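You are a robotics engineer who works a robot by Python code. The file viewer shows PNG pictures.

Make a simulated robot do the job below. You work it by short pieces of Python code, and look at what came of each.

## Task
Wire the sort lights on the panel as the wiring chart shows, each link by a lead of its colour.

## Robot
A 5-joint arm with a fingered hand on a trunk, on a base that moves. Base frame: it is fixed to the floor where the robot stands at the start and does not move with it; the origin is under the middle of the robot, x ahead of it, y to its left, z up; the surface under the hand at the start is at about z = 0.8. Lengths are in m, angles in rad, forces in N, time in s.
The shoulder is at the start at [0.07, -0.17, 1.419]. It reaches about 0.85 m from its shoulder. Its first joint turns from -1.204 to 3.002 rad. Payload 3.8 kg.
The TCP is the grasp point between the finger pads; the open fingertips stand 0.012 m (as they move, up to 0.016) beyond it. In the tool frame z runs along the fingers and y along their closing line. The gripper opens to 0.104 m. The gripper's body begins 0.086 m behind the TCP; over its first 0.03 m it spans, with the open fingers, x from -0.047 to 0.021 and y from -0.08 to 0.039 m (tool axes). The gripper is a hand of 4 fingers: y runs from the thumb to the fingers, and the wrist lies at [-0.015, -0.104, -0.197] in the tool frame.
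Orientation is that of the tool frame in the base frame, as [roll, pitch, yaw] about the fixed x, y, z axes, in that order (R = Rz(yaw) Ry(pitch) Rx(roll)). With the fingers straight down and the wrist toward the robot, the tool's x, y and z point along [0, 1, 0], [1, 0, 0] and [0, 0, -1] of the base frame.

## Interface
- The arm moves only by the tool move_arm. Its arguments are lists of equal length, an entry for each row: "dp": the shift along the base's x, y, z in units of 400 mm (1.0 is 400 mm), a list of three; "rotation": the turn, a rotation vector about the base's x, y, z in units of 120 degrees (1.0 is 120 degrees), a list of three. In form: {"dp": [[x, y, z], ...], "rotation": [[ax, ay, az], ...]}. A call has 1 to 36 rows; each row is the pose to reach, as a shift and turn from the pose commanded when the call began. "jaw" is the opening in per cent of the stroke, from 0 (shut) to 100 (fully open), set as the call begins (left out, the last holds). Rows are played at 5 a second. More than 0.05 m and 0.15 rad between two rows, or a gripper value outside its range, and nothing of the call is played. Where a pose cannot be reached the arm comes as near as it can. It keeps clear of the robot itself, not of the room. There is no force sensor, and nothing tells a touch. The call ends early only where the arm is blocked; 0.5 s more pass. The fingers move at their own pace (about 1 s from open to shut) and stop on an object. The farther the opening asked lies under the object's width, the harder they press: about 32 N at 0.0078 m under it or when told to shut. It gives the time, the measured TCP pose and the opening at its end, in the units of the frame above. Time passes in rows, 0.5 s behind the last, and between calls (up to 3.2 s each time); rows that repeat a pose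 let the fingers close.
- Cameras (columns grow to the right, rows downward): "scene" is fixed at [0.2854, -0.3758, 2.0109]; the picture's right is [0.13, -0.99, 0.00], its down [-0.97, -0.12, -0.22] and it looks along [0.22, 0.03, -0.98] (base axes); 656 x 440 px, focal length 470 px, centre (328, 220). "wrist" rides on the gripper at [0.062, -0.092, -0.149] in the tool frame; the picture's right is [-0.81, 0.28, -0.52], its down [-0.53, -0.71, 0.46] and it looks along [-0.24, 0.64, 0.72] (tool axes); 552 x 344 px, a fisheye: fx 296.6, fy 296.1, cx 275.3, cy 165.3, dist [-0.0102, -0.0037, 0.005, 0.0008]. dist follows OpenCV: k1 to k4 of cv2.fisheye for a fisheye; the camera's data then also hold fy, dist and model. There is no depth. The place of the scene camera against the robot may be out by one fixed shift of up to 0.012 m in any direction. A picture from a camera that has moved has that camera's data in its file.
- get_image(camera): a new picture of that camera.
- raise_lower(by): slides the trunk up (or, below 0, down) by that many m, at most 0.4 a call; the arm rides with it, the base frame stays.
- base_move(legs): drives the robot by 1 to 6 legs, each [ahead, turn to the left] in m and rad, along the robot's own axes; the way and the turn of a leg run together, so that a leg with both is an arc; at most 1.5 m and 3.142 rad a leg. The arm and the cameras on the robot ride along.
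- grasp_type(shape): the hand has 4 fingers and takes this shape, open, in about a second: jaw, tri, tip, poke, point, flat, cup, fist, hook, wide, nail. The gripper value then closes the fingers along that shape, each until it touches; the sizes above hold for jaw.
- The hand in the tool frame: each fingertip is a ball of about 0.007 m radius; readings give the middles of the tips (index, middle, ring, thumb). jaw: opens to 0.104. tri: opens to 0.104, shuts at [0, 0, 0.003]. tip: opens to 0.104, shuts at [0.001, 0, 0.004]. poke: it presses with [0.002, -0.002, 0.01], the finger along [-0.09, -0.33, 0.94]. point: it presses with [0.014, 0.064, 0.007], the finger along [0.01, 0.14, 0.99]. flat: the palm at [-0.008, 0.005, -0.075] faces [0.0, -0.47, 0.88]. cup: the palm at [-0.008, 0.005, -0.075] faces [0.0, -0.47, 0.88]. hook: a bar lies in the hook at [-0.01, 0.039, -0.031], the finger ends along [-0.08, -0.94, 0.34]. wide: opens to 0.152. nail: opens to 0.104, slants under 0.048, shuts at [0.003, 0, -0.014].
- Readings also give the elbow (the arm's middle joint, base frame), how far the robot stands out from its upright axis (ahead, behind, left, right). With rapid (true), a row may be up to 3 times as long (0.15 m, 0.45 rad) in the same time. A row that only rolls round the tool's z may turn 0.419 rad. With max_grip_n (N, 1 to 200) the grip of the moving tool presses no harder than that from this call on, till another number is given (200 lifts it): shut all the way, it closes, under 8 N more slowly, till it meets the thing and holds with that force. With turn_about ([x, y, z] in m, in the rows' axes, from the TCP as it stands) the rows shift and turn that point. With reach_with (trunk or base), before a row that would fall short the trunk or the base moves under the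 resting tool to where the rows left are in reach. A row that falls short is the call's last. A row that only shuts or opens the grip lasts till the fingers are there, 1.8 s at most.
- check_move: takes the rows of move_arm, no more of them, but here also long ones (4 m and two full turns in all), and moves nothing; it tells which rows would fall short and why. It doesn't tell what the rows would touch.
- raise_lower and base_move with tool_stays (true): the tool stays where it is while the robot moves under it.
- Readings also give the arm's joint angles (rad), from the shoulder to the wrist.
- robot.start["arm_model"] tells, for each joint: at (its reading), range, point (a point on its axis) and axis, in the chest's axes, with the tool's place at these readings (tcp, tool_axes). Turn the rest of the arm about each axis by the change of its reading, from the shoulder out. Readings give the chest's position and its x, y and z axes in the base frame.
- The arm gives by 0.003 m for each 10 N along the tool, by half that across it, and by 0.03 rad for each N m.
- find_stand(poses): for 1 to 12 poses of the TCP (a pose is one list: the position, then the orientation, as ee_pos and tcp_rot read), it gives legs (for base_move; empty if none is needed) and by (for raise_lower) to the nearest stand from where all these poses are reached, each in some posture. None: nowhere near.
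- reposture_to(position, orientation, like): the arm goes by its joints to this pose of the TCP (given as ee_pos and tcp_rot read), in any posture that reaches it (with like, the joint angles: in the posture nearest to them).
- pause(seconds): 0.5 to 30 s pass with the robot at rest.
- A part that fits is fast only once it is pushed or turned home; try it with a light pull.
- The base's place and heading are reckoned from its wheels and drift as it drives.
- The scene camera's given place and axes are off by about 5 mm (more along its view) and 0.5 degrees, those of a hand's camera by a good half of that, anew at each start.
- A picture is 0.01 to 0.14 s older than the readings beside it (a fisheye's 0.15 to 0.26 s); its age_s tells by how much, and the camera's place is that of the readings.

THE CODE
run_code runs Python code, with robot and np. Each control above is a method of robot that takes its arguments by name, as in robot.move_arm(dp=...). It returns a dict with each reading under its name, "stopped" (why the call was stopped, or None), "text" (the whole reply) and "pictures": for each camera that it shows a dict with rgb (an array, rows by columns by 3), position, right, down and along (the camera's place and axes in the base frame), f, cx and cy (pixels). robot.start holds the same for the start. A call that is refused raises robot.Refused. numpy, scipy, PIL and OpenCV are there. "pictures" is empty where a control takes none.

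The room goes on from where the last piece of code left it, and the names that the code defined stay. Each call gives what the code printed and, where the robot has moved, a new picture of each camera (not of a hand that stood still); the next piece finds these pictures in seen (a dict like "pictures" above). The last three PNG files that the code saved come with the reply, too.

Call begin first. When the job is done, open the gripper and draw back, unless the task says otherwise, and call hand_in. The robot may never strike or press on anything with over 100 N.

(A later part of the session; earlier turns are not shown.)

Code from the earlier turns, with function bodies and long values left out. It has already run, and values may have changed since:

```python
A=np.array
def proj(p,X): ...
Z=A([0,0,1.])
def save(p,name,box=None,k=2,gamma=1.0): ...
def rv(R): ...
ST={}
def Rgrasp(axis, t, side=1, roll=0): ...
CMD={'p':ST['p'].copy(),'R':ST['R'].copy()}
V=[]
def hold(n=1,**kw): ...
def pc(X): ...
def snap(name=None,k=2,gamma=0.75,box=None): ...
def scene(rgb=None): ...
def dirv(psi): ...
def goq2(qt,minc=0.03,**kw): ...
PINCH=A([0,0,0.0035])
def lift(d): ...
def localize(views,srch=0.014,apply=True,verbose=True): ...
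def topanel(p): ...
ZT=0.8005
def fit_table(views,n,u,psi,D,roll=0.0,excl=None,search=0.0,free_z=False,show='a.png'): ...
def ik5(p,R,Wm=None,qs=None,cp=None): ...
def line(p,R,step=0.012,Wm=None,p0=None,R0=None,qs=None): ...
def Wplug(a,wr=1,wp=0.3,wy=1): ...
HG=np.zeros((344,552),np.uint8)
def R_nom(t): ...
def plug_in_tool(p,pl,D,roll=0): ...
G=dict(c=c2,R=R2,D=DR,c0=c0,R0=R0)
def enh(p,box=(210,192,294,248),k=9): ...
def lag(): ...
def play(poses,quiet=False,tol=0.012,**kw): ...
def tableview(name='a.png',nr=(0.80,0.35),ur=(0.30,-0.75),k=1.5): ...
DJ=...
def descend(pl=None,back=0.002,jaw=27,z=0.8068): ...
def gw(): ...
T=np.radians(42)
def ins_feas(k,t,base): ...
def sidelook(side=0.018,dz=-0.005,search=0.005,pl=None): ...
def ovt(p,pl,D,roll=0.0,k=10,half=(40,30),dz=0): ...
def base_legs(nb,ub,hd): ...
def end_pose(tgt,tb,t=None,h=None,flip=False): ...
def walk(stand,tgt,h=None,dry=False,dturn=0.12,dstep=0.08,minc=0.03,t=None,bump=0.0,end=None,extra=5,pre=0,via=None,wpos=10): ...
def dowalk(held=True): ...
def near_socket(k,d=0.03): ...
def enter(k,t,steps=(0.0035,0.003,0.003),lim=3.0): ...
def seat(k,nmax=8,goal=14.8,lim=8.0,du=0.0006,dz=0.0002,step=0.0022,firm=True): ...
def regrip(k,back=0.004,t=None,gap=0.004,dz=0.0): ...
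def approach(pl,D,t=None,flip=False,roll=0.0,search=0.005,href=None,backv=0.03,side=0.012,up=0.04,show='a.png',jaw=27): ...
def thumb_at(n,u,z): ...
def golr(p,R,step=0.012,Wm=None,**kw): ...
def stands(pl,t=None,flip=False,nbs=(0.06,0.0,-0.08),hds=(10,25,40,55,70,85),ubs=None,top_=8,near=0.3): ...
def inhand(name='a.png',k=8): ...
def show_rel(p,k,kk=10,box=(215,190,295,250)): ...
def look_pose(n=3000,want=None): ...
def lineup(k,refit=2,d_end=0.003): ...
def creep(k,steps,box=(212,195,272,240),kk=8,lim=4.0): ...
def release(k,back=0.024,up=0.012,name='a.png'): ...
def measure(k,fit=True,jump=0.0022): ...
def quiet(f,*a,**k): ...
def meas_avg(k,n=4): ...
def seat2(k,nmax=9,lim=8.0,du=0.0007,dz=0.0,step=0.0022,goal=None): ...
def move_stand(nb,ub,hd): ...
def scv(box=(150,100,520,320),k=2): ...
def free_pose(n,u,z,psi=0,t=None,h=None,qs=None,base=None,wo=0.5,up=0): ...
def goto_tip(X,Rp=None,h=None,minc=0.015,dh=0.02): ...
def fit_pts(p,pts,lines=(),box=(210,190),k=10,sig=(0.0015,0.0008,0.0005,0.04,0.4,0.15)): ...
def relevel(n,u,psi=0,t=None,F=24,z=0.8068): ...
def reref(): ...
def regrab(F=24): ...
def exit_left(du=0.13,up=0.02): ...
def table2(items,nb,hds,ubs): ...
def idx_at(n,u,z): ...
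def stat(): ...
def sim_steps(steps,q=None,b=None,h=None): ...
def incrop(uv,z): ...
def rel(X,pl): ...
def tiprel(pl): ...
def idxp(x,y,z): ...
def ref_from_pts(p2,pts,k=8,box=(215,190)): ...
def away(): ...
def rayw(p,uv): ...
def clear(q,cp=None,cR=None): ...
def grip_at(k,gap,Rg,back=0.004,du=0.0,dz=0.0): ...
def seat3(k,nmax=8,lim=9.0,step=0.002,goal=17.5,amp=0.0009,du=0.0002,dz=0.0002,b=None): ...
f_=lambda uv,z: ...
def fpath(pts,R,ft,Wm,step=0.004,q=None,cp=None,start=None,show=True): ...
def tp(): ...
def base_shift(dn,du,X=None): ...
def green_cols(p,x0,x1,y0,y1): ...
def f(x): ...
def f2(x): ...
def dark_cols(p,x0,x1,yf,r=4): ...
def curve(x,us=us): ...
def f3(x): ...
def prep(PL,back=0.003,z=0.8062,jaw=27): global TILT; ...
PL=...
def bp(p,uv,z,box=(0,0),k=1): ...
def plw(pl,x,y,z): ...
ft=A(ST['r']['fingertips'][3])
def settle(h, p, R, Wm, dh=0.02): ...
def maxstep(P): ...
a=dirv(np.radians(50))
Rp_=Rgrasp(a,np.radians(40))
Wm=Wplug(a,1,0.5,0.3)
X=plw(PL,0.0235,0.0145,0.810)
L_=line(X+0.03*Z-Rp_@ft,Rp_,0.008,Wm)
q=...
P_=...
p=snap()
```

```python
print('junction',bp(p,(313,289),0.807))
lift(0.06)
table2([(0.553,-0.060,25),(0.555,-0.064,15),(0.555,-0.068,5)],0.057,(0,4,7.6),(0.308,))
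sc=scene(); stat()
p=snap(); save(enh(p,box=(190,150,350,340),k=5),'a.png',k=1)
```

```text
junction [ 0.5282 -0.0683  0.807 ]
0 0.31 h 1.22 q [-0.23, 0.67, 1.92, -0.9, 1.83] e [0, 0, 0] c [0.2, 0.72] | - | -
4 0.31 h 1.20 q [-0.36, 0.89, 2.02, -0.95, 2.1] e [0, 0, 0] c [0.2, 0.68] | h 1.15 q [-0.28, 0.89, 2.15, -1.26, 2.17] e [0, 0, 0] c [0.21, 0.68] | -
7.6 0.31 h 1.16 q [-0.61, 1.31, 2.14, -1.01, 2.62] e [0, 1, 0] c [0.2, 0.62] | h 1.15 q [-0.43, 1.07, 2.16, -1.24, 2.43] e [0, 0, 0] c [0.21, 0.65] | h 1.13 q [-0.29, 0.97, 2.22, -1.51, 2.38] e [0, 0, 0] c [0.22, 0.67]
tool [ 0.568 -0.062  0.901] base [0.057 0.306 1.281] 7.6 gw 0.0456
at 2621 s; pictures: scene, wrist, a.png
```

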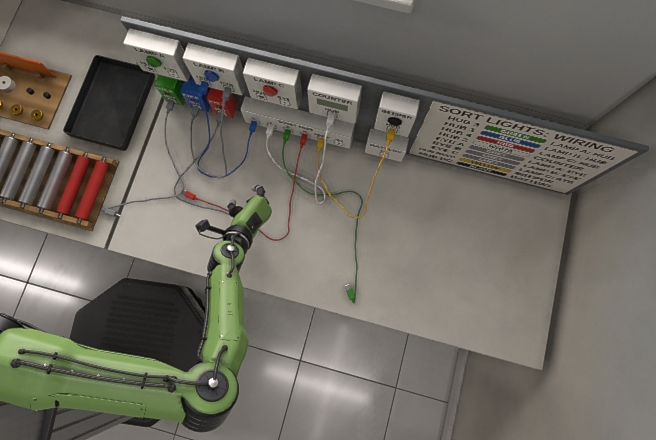

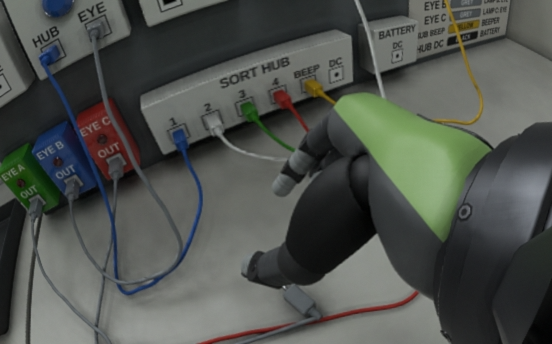

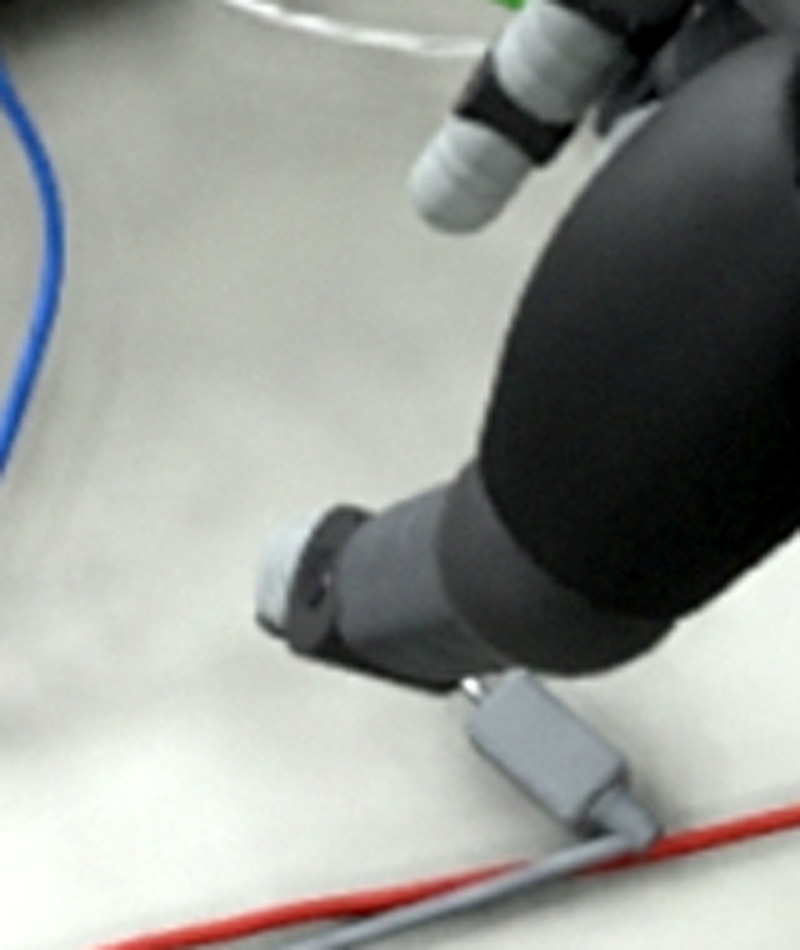

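```python
G['pl']=(0.553,-0.062,15); G['D']=DJ
PL=ref_from_pts(p,[('tff',(524,668)),('tfn',(468,718)),('trf',(627,762)),('trn',(565,820))],k=5,box=A((190,150)))
pl=approach(PL,DJ,backv=0.03,jaw=26,search=0.004,href=1.16,up=0.04); print(pl); stat()
```

```text
[ 0.5458 -0.0609 15.6456] [ 0.  -0.6 -1.1 -0.3  0.7  0.6  0.4  0.2]
h 1.148 [-0.49  1.14  2.21 -1.25  2.51] err deg [0. 0. 0.]
plug [ 0.5451 -0.0593  0.8072] 17.4 cost 0.11
(np.float64(0.5450622479111478), np.float64(-0.059271593112221986), np.float64(17.42786125348404))
tool [ 0.508 -0.056  0.852] base [0.057 0.307 1.146] 7.6 gw 0.0264
at 2626 s; pictures: scene, wrist, a.png
```

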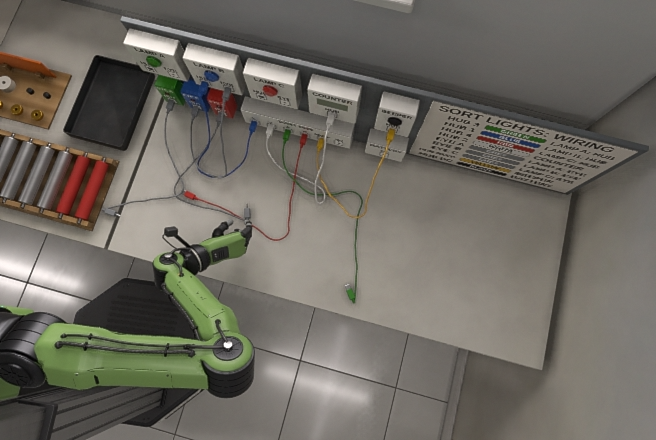

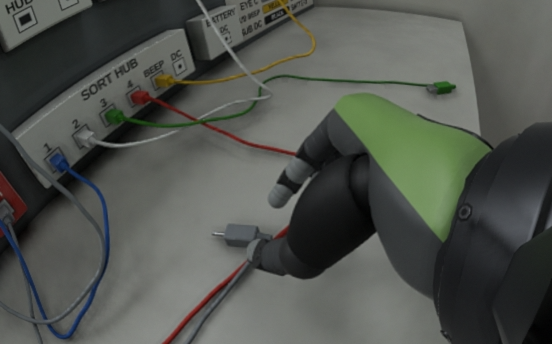

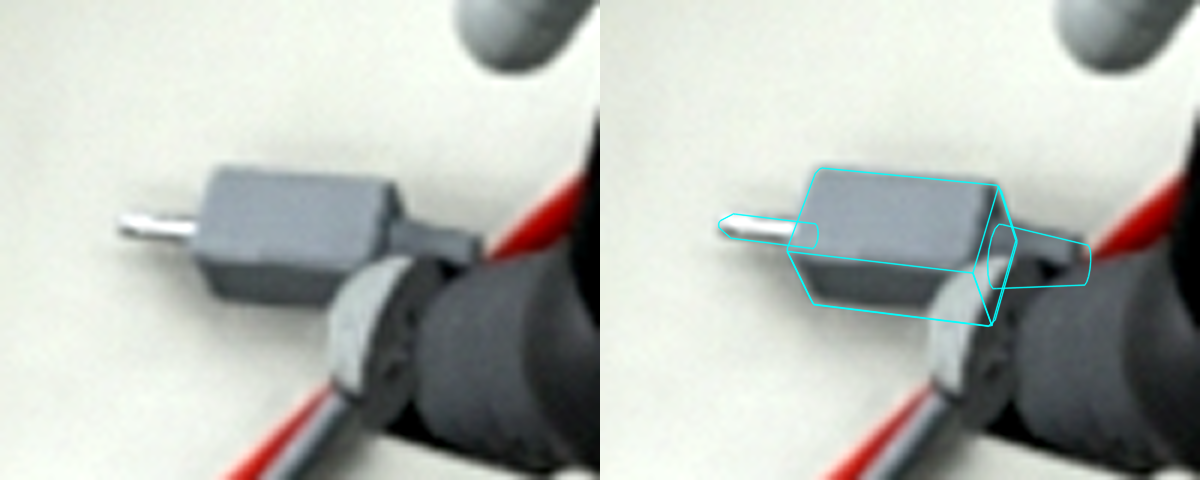

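```python
p=V[-1]; pv=topanel(p); u0=proj(pv,A([pl[0],pl[1],ZT+DJ['h']/2]))[0].astype(int); box=A((u0[0]-50,u0[1]-40))
PL=ref_from_pts(p,[('tip',(119,225)),('tff',(217,168)),('tfn',(193,252)),('bfn',(214,298)),('trf',(385,181))],k=6,box=box)
for nm,z,P_ in (('grey',0.807,[(340,402),(280,470)]),('red',0.803,[(325,392),(235,472),(500,250),(575,195)])):
    print(nm,[rel(bp(p,u_,z,box,6),A(PL)).tolist() for u_ in P_])
```

```text
[ 0.5454 -0.0598 19.4244] [-0.1  0.1 -0.6 -0.3 -1.3 -0.4 -0.5  0.7  2.4 -0.4]
grey [[-10.6, 23.8], [-5.2, 34.4]]
red [[-6.9, 20.4], [2.1, 33.6], [-25.9, -3.8], [-34.7, -13.5]]
at 2626 s; pictures: none, as the robot has not moved
```

```python
def shiftpl(pl,x,y): a=np.radians(pl[2]); return (pl[0]+x*np.cos(a)-y*np.sin(a),pl[1]+x*np.sin(a)+y*np.cos(a),pl[2])
TILT=T; G['D']=DJ
ok=descend(shiftpl(PL,0,-0.002),back=0.0005,jaw=23,z=0.8070); hold(1); tiprel(PL); print(lag())
p=snap(); pl=fit_table([p],*PL,DJ,excl=HG,show=None); G['pl']=pl; c0,R0=plug_in_tool(p,pl,DJ,0); Rn=R_nom(TILT); print('centre',np.round(Rn.T@(c0-PINCH)*1e3,1),np.round(np.degrees(rv(Rn.T@R0)),1))
save(ovt(p,pl,DJ,k=8,half=(45,35)),'a.png',k=1)
```

```text
down: off mm [0.4 0.5 1.2] deg [ 0.2 -0.2  0. ] tips z [0.8079 0.8095]
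tips rel [array([  1.2, -15.7]), array([ 0.1, 16. ])] z [0.8088 0.8093] gw 0.0167
[0.5 2.5 1.3]
plug [ 0.5457 -0.0603  0.8072] 21.6 cost 0.15
centre [-0.5  0.1 -0.6] [-0.2  0.2  2.4]
at 2630 s; pictures: scene, wrist, a.png
```

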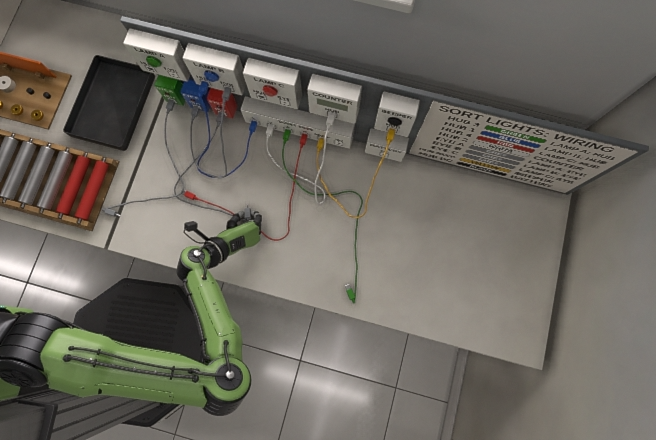

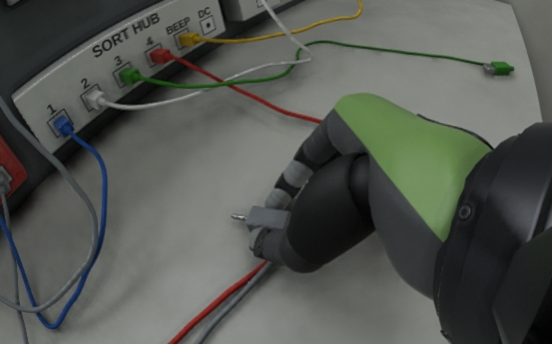

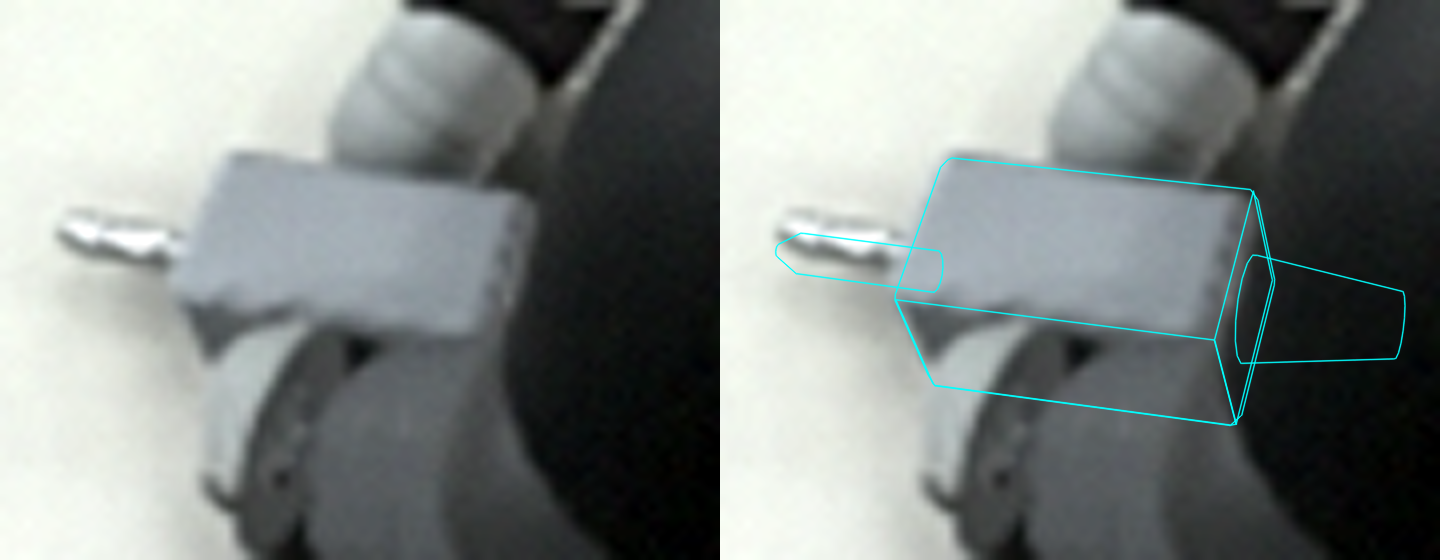

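```python
G['pl']=ref_from_pts(p,[('tip',(57,228)),('tff',(232,153)),('tfn',(170,292)),('trf',(515,192))],k=8,box=A((proj(topanel(p),A([pl[0],pl[1],ZT+DJ['h']/2]))[0].astype(int)))-A((45,35)))
regrab(); print(gw()); lift(0.02); print(gw()); lift(0.025); p=inhand(); print(gw()); save(enh(p,box=(150,150,350,330),k=4),'b.png',k=1)
```

```text
[ 0.5464 -0.0602 18.5567] [ 0.1  0.6 -1.3 -0.7 -1.  -0.5  2.1  0.4]
grip 0.0169 0.0132 [0.0006, 0.0124, 0.0028] [0.0004, -0.012, 0.0021]
plug [ 0.5464 -0.0601  0.8072] 18.6 cost 0.12
 table: centre [ 0.1 -0.1 -0.7] [-0.2  0.2 -0.7]
0.0094
0.0097
in hand: centre [-0.2 -0.  -0.9] roll,pitch,yaw [-0.9  5.3  0.3] tip [27.1  0.1 -3.4] cost 0.13
0.0098
at 2634 s; pictures: scene, wrist, a.png, b.png
```

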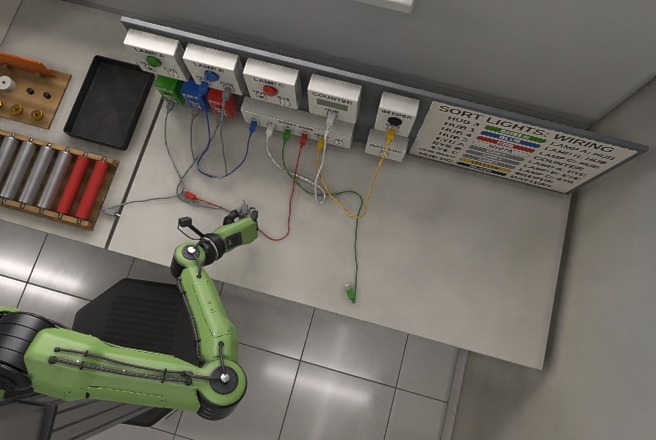

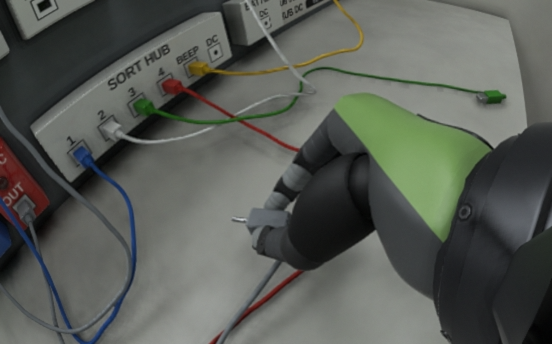

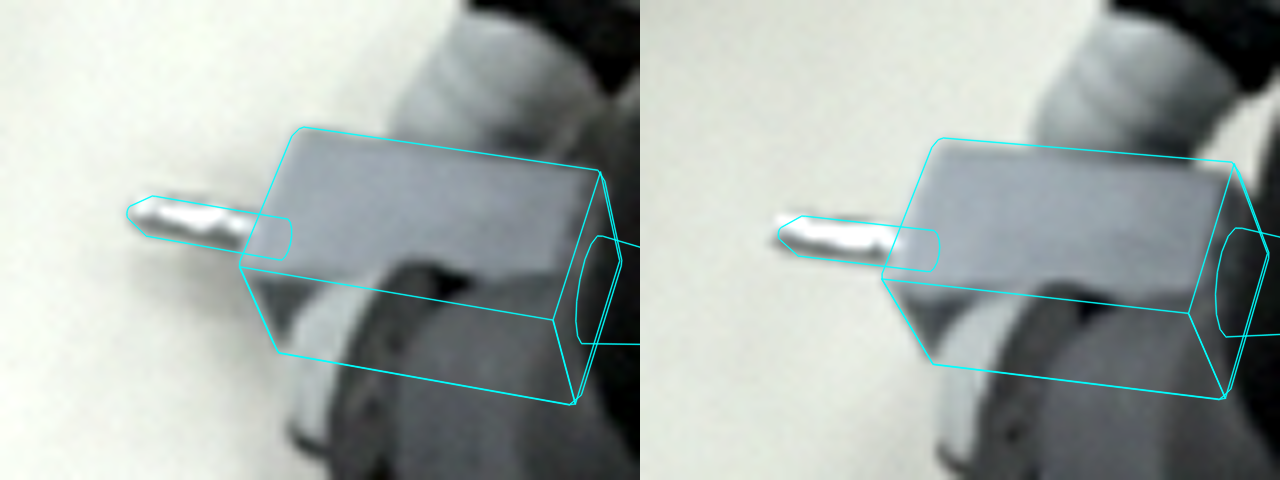

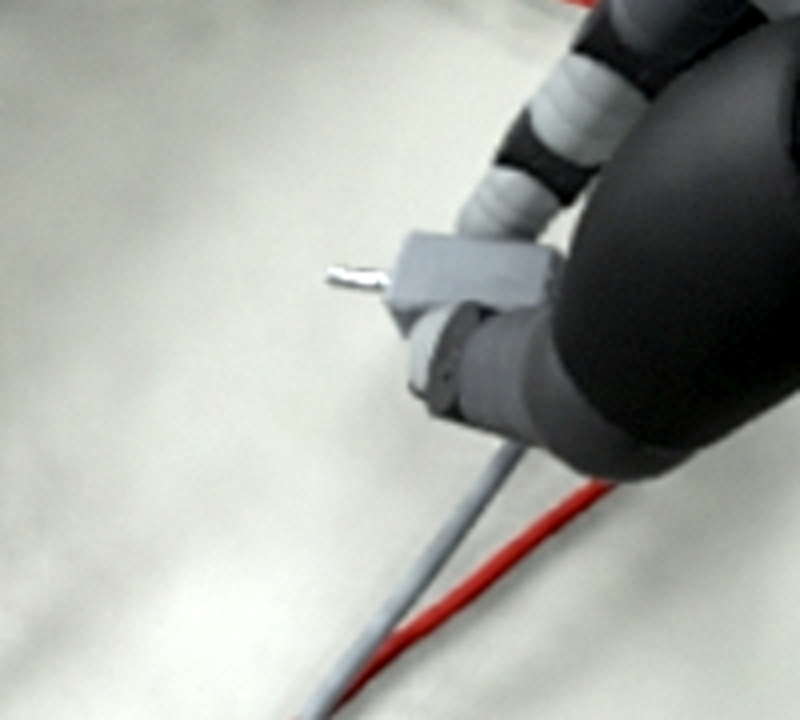

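```python
lift(0.05); print(gw()); lift(0.05); print(gw()); hold(1); p=inhand('a.png'); sc=tableview('b.png',nr=(0.80,0.40),ur=(0.36,-0.30),k=2)
b=pc(ST['cp'])[0]; walk((b[0],b[1],21),(0.62,-0.10,1.04,0),dry=True,extra=3)
```

```text
0.0099
0.0099
in hand: centre [ 0.4 -0.1 -0.9] roll,pitch,yaw [-0.4 -1.7  0.5] tip [27.8  0.2 -0.1] cost 0.16
end h 1.446 [-0.48  1.09  1.82 -1.27  2.78] [-0. -0. -0.]
[0.0, 0.12] h 1.35 [-0.59, 1.2, 2.09, -1.27, 2.65] [0.56, -0.07, 0.97] psi 14 up -3 c 0.118
[0.0, 0.12] h 1.39 [-0.61, 1.16, 1.98, -1.36, 2.69] [0.58, -0.07, 0.99] psi 8 up -6 c 0.136
[0, 0] h 1.41 [-0.57, 1.13, 1.93, -1.34, 2.73] [0.59, -0.08, 1.01] psi 5 up -4 c 0.165
[0, 0] h 1.43 [-0.53, 1.11, 1.88, -1.31, 2.75] [0.6, -0.09, 1.03] psi 3 up -1 c 0.167
[0, 0] h 1.45 [-0.48, 1.09, 1.82, -1.27, 2.78] [0.62, -0.1, 1.04] psi 1 up 2 c 0.154
walk [[0.0, 0.23]] ok
at 2637 s; pictures: scene, wrist, a.png, b.png
```

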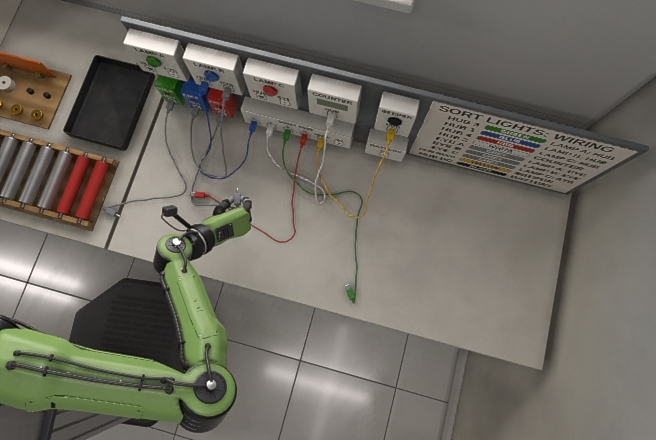

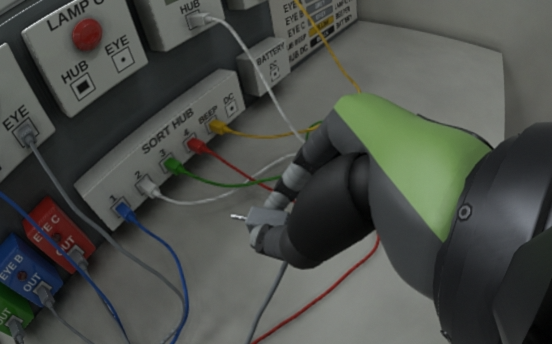

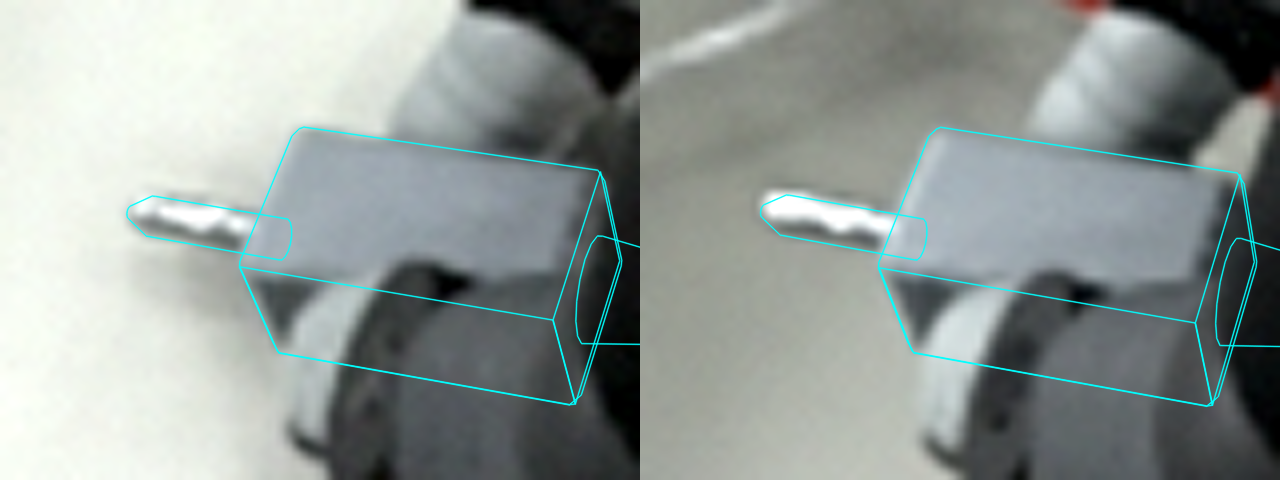

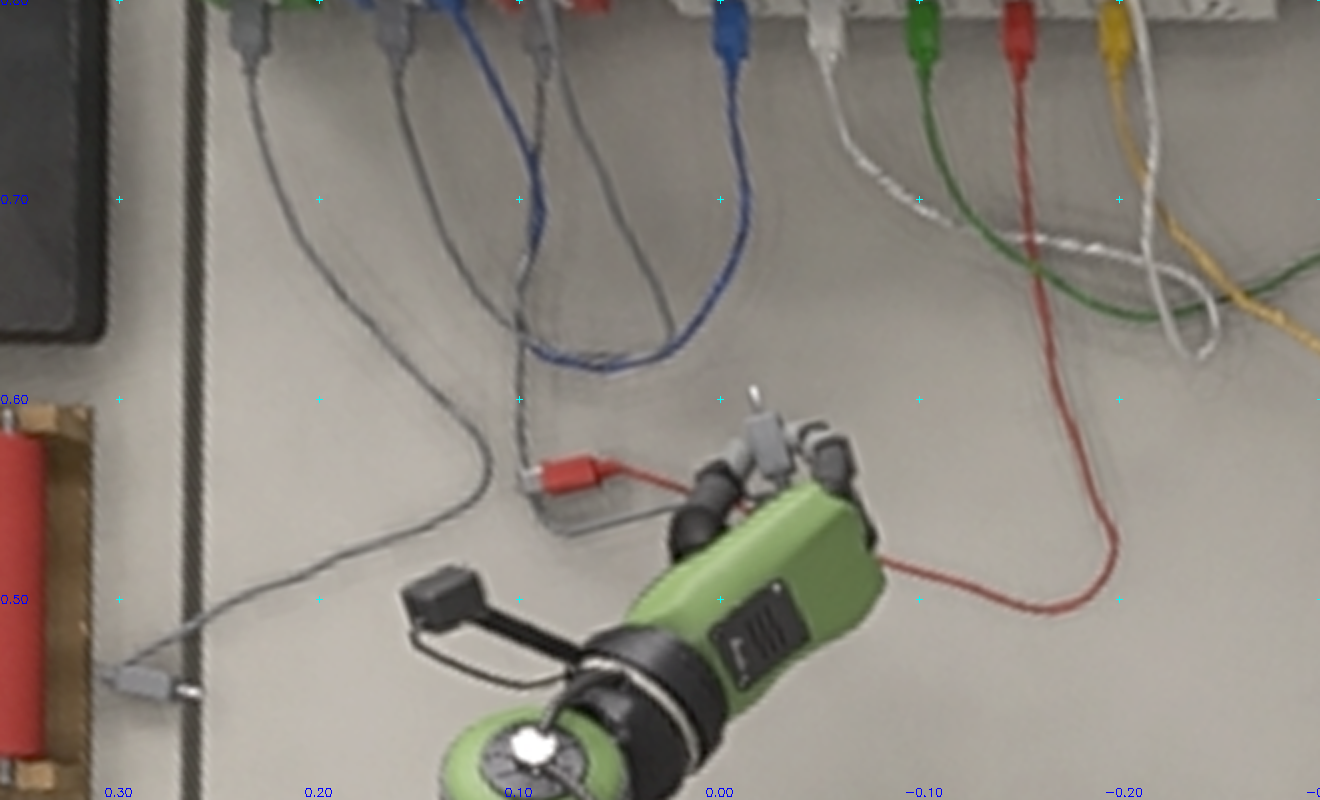

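```python
h,q=free_pose(0.55,-0.01,0.95,psi=15)
print(goq2(q,0.03),gw()); hold(1); sc=tableview('a.png',nr=(0.72,0.44),ur=(0.26,-0.15),k=2)
lift(0.06); print(gw()); hold(1); sc=tableview('b.png',nr=(0.72,0.44),ur=(0.26,-0.15),k=2)
```

```text
pose [-0.33  0.87  2.24 -1.31  2.23] [ 0.55 -0.01  0.95] psi 18 up 3 clear [0.13 0.2  0.69 0.27]
True 0.0097
0.0097
at 2641 s; pictures: scene, wrist, a.png, b.png
```

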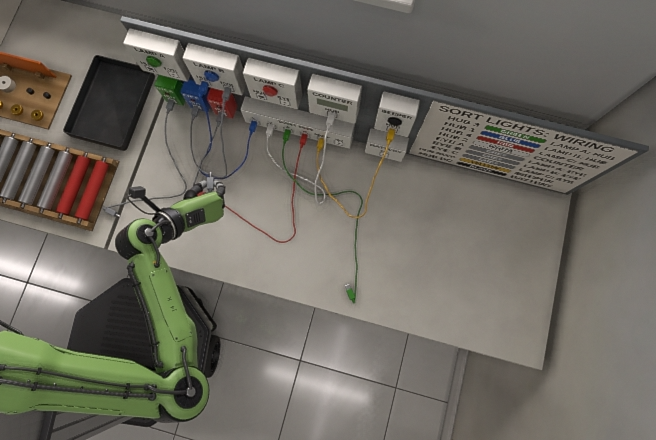

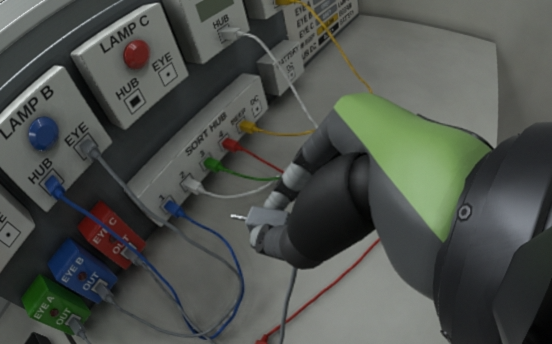

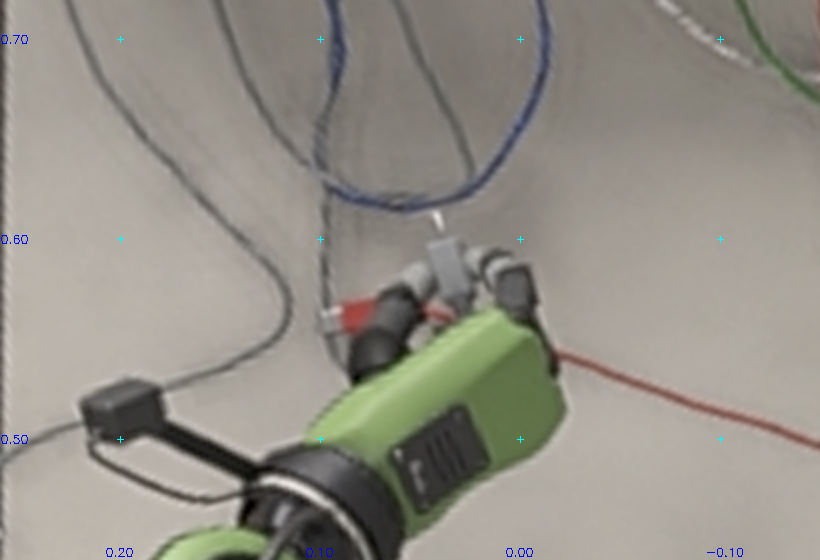

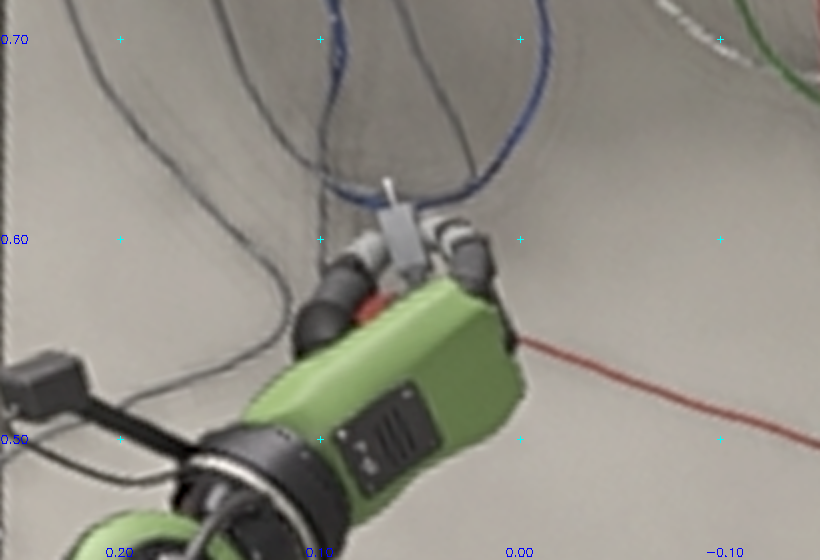

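```python
stat(); lift(0.04); print(gw()); lift(0.04); print(gw()); hold(1); p=snap(); sc=tableview('a.png',nr=(0.72,0.44),ur=(0.26,-0.15),k=2); save(enh(p,box=(100,170,400,344),k=3),'b.png',k=1); stat()
b=pc(ST['cp'])[0]; walk((b[0],b[1],21),(0.62,-0.10,1.05,0),dry=True,extra=4)
```

```text
tool [ 0.549 -0.009  1.009] base [0.057 0.307 1.351] 7.6 gw 0.0097
0.0097
0.0097
tool [ 0.548 -0.01   1.091] base [0.058 0.308 1.432] 7.6 gw 0.0097
end h 1.456 [-0.49  1.09  1.83 -1.27  2.79] [-0. -0. -0.]
[0.0, 0.12] h 1.46 [-0.39, 0.93, 2.14, -1.42, 2.36] [0.56, -0.02, 1.08] psi 13 up -5 c 0.180
[0.0, 0.12] h 1.48 [-0.46, 0.98, 2.03, -1.49, 2.47] [0.58, -0.04, 1.08] psi 8 up -10 c 0.171
[0, 0] h 1.48 [-0.47, 1.01, 1.98, -1.45, 2.57] [0.58, -0.05, 1.07] psi 5 up -7 c 0.184
[0, 0] h 1.47 [-0.48, 1.04, 1.93, -1.39, 2.65] [0.6, -0.07, 1.07] psi 3 up -4 c 0.175
[0, 0] h 1.47 [-0.49, 1.07, 1.88, -1.33, 2.72] [0.61, -0.08, 1.06] psi 2 up -1 c 0.165
[0, 0] h 1.46 [-0.49, 1.09, 1.83, -1.27, 2.79] [0.62, -0.1, 1.05] psi 1 up 2 c 0.154
walk [[0.0, 0.23]] ok
at 2643 s; pictures: scene, wrist, a.png, b.png
```

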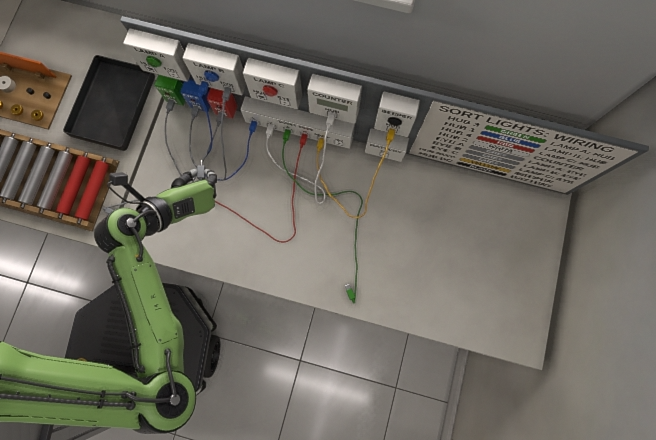

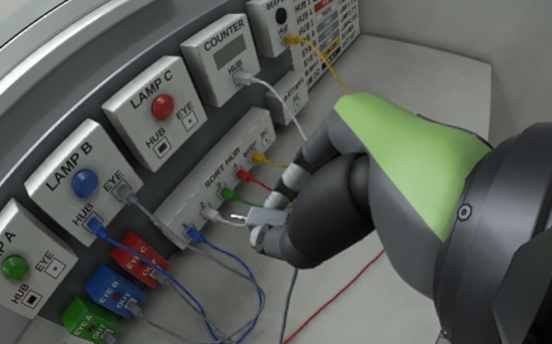

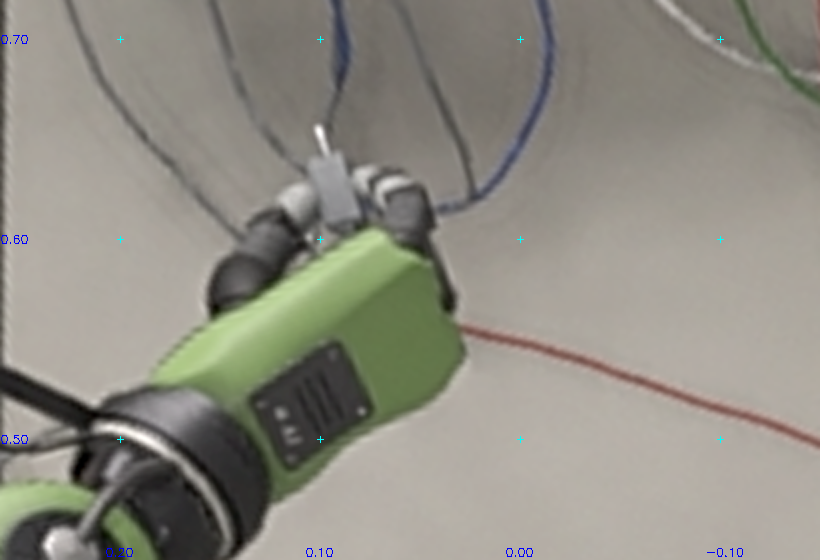

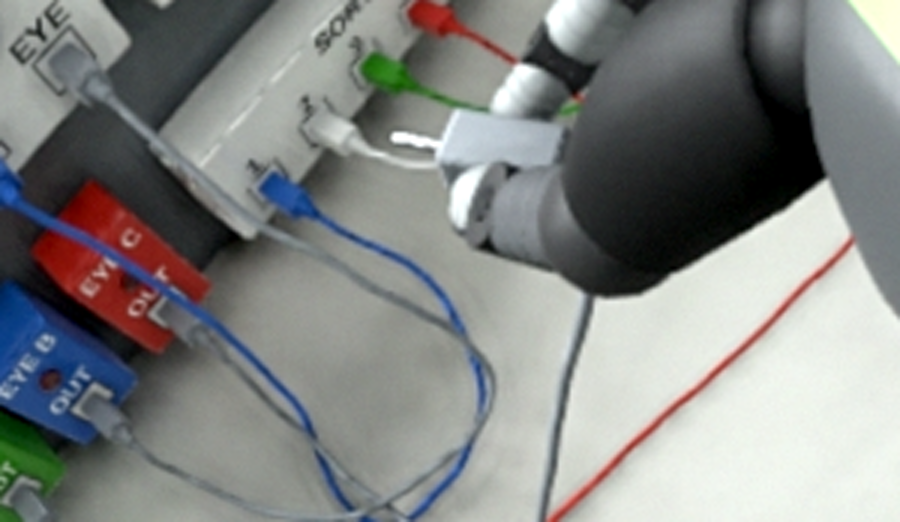

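```python
print(dowalk()); p=inhand('a.png'); localize([p],0.012); sc=tableview('b.png',nr=(0.80,0.44),ur=(0.32,-0.25),k=2)
```

```text
walked [0.058 0.308 1.455] 20.8 tool [ 0.615 -0.102  1.052] gw 0.0099
True
in hand: centre [ 0.9  0.2 -1.1] roll,pitch,yaw [-0.7 -3.2  1.7] tip [28.3  1.   0.5] cost 0.18
loc ['LCh', 'LCe', 'HDC'] shift mm [-0.1  1.1  0.1] yaw deg 0.21 rms 0.09 sig [0.8 0.6 0.7 3.2]
at 2656 s; pictures: scene, wrist, a.png, b.png
```

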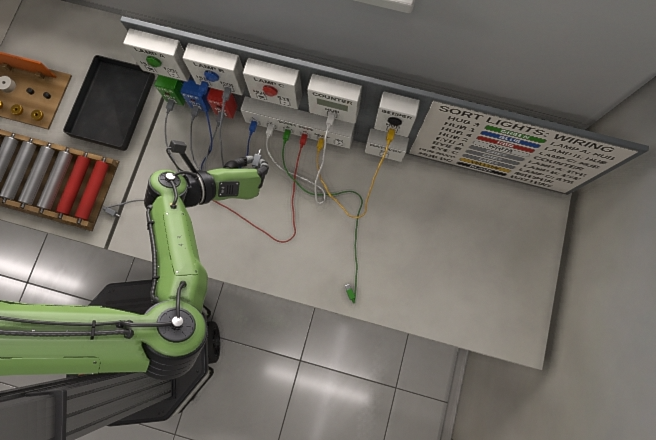

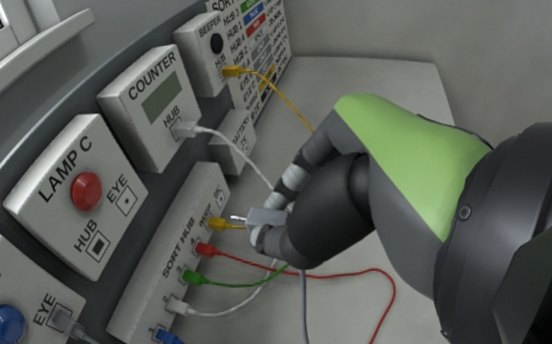

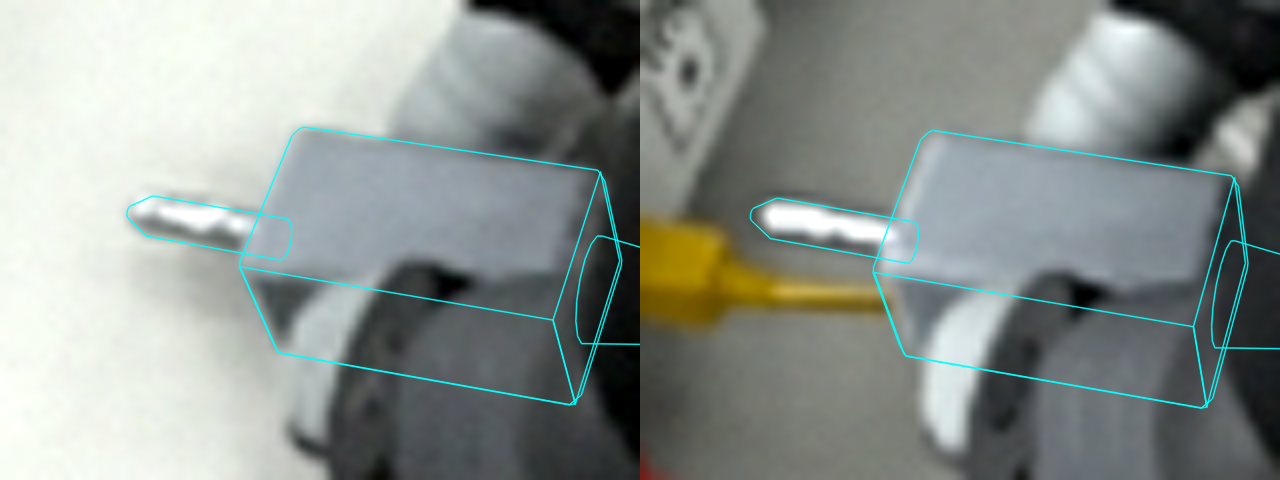

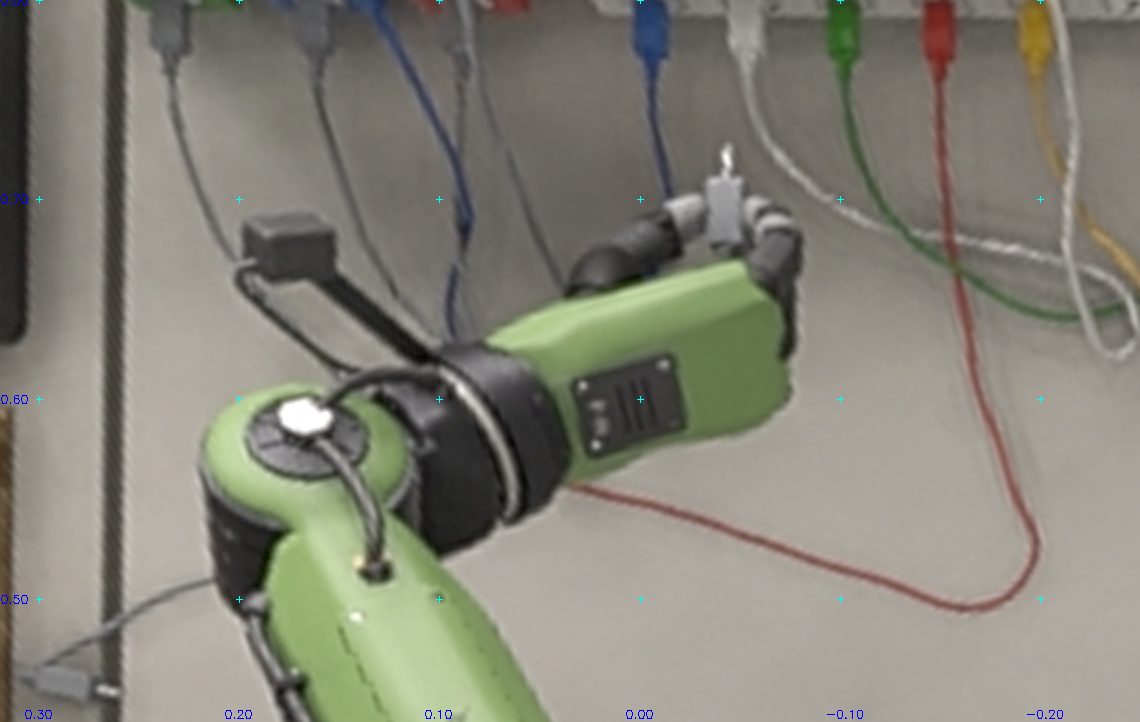

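```python
G['c'],G['R']=G['c0'].copy(),G['R0'].copy()
print(near_socket('LCe')); p,t,e=lineup('LCe',refit=2)
```

```text
insert h 1.393 [ 0.11  0.88  1.38 -1.15  2.24] [0. 0. 0.]
True
 seen ['LCh', 'LCe'] shift [-0.7  0.2  1.7]
in hand: centre [ 0.   0.3 -0.8] roll,pitch,yaw [-0.9  2.1 -0.1] tip [27.4  0.2 -1.8] cost 0.11
 tip to socket mm (n,u,z) [-31.9   0.9  -0.2] angles [-2.1  0.9 -0.2]
 seen ['LCh', 'LCe'] shift [0.3 1.2 0.5]
in hand: centre [-0.1  0.8 -1. ] roll,pitch,yaw [-1.   0.8 -0.1] tip [27.4  0.8 -1.4] cost 0.17
 tip to socket mm (n,u,z) [-14.5   1.    0.4] angles [-0.6 -1.  -0. ]
 seen ['LCh'] shift [ 0.3 -0.2  0.1]
 tip to socket mm (n,u,z) [-4.2  0.1  0.2] angles [-0.6 -0.5  0.1]
 seen ['LCh'] shift [ 0.3 -0.2  0.1]
[-3.2  0.8  0.7]
at 2669 s; pictures: scene, wrist, b.png, a.png
```

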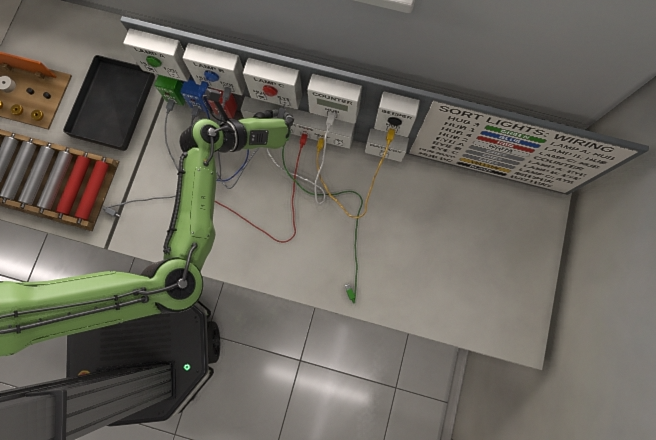

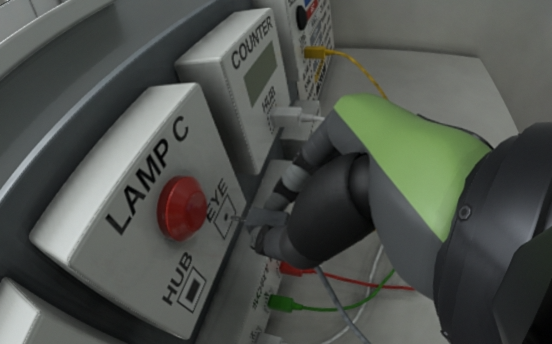

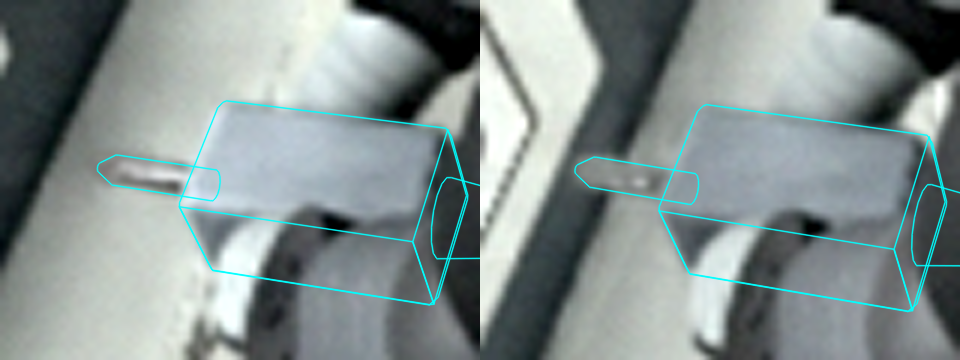

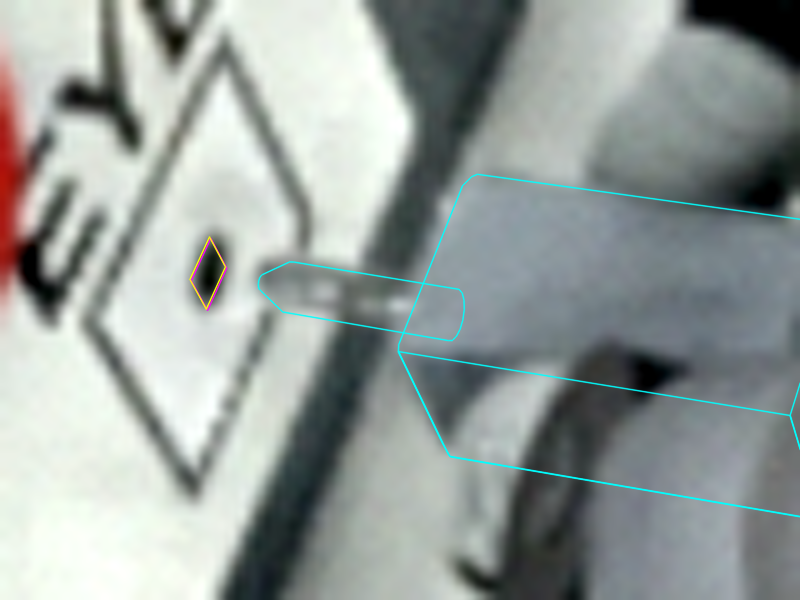

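```python
p=creep('LCe',[0.002,0.002,0.0015,0.0015,0.002,0.002],box=(212,195,272,240),kk=7,lim=5.5)
```

```text
[-2.3  2.1 -0. ] (array([-1. ,  1. , -0.4]), array([-0.5, -0.4,  0.2])) 0.0106
[-1.6  0.5 -0. ] (array([ 1.6, -0.5, -0.4]), array([-0.5, -0.4,  0.2])) 0.0102
[-2.2 -0.4  1.6] (array([ 2.5, -1.4,  1.2]), array([-0.5, -0.4,  0.2])) 0.0102
[-2.4  0.4  0.4] (array([ 3.9, -0.7, -0. ]), array([-0.4, -0.4,  0.2])) 0.0096
[-3.7  1.3  0.4] (array([ 4.6,  0.2, -0. ]), array([-0.2, -0.2,  0.1])) 0.0096
[-5.3  0.5 -0. ] (array([ 5. , -0.7, -0.4]), array([-0. , -0.2,  0.1])) 0.0094
at 2675 s; pictures: scene, wrist, a.png
```

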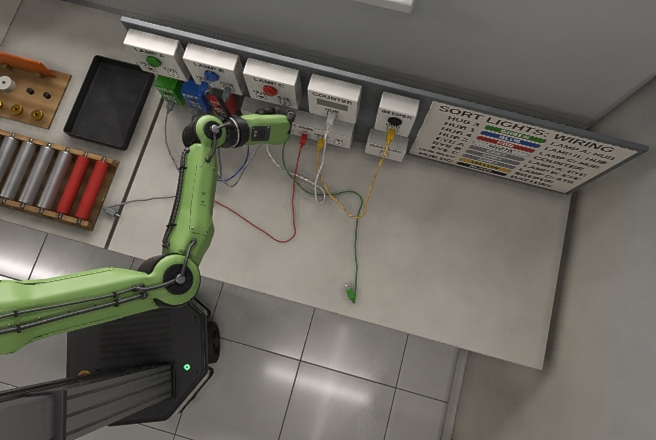

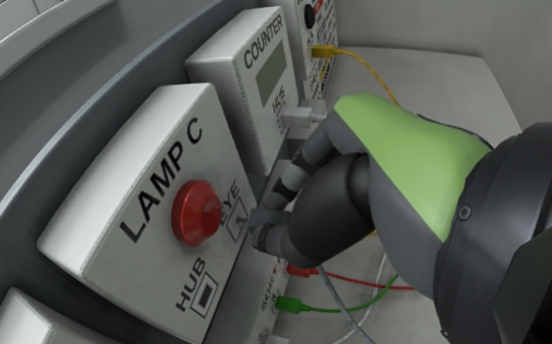

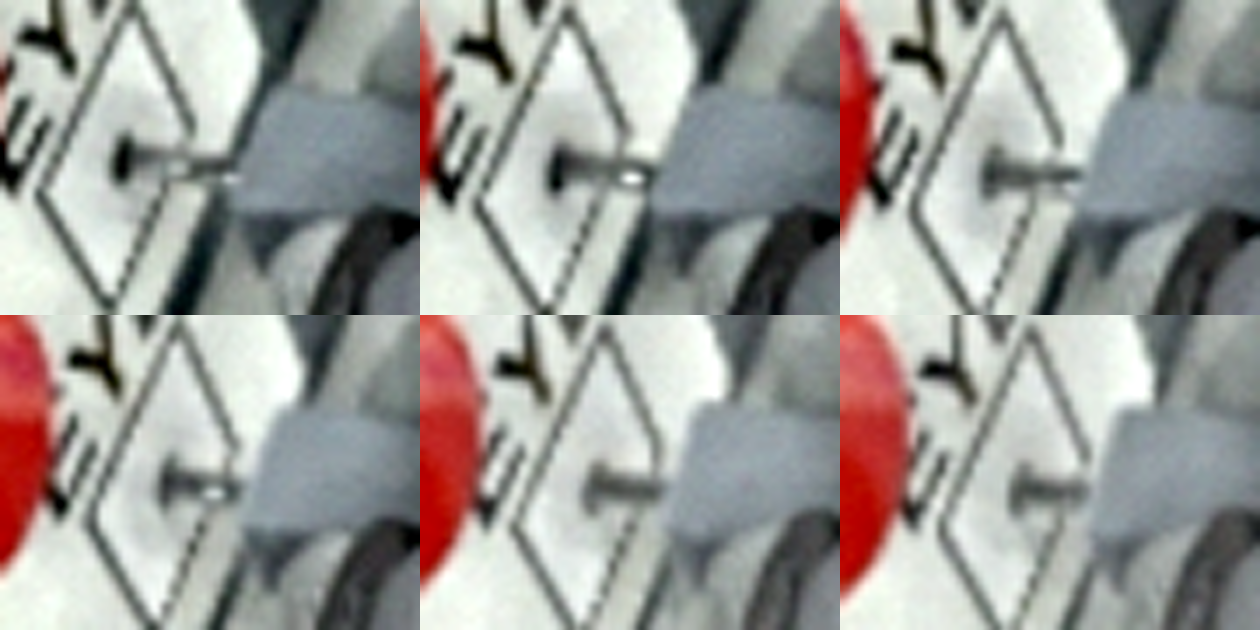

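```python
p=seat3('LCe',nmax=4,lim=4.5,step=0.0012,goal=8.5,amp=0.0009,du=0.0,dz=0.0,b=-2.2)
save(enh(p,box=(200,180,300,260),k=8),'b.png',k=1)
```

```text
[-3.6  0.8 -0.1] [ 7.8 -0.2 -0.6] 0.0088
[-4.8  0.9 -0.1] [ 7.8 -0.1 -0.6] 0.0088
[-5.2  2.   0.1] [ 8.6  1.  -0.3] 0.0087
at 2678 s; pictures: scene, wrist, a.png, b.png
```

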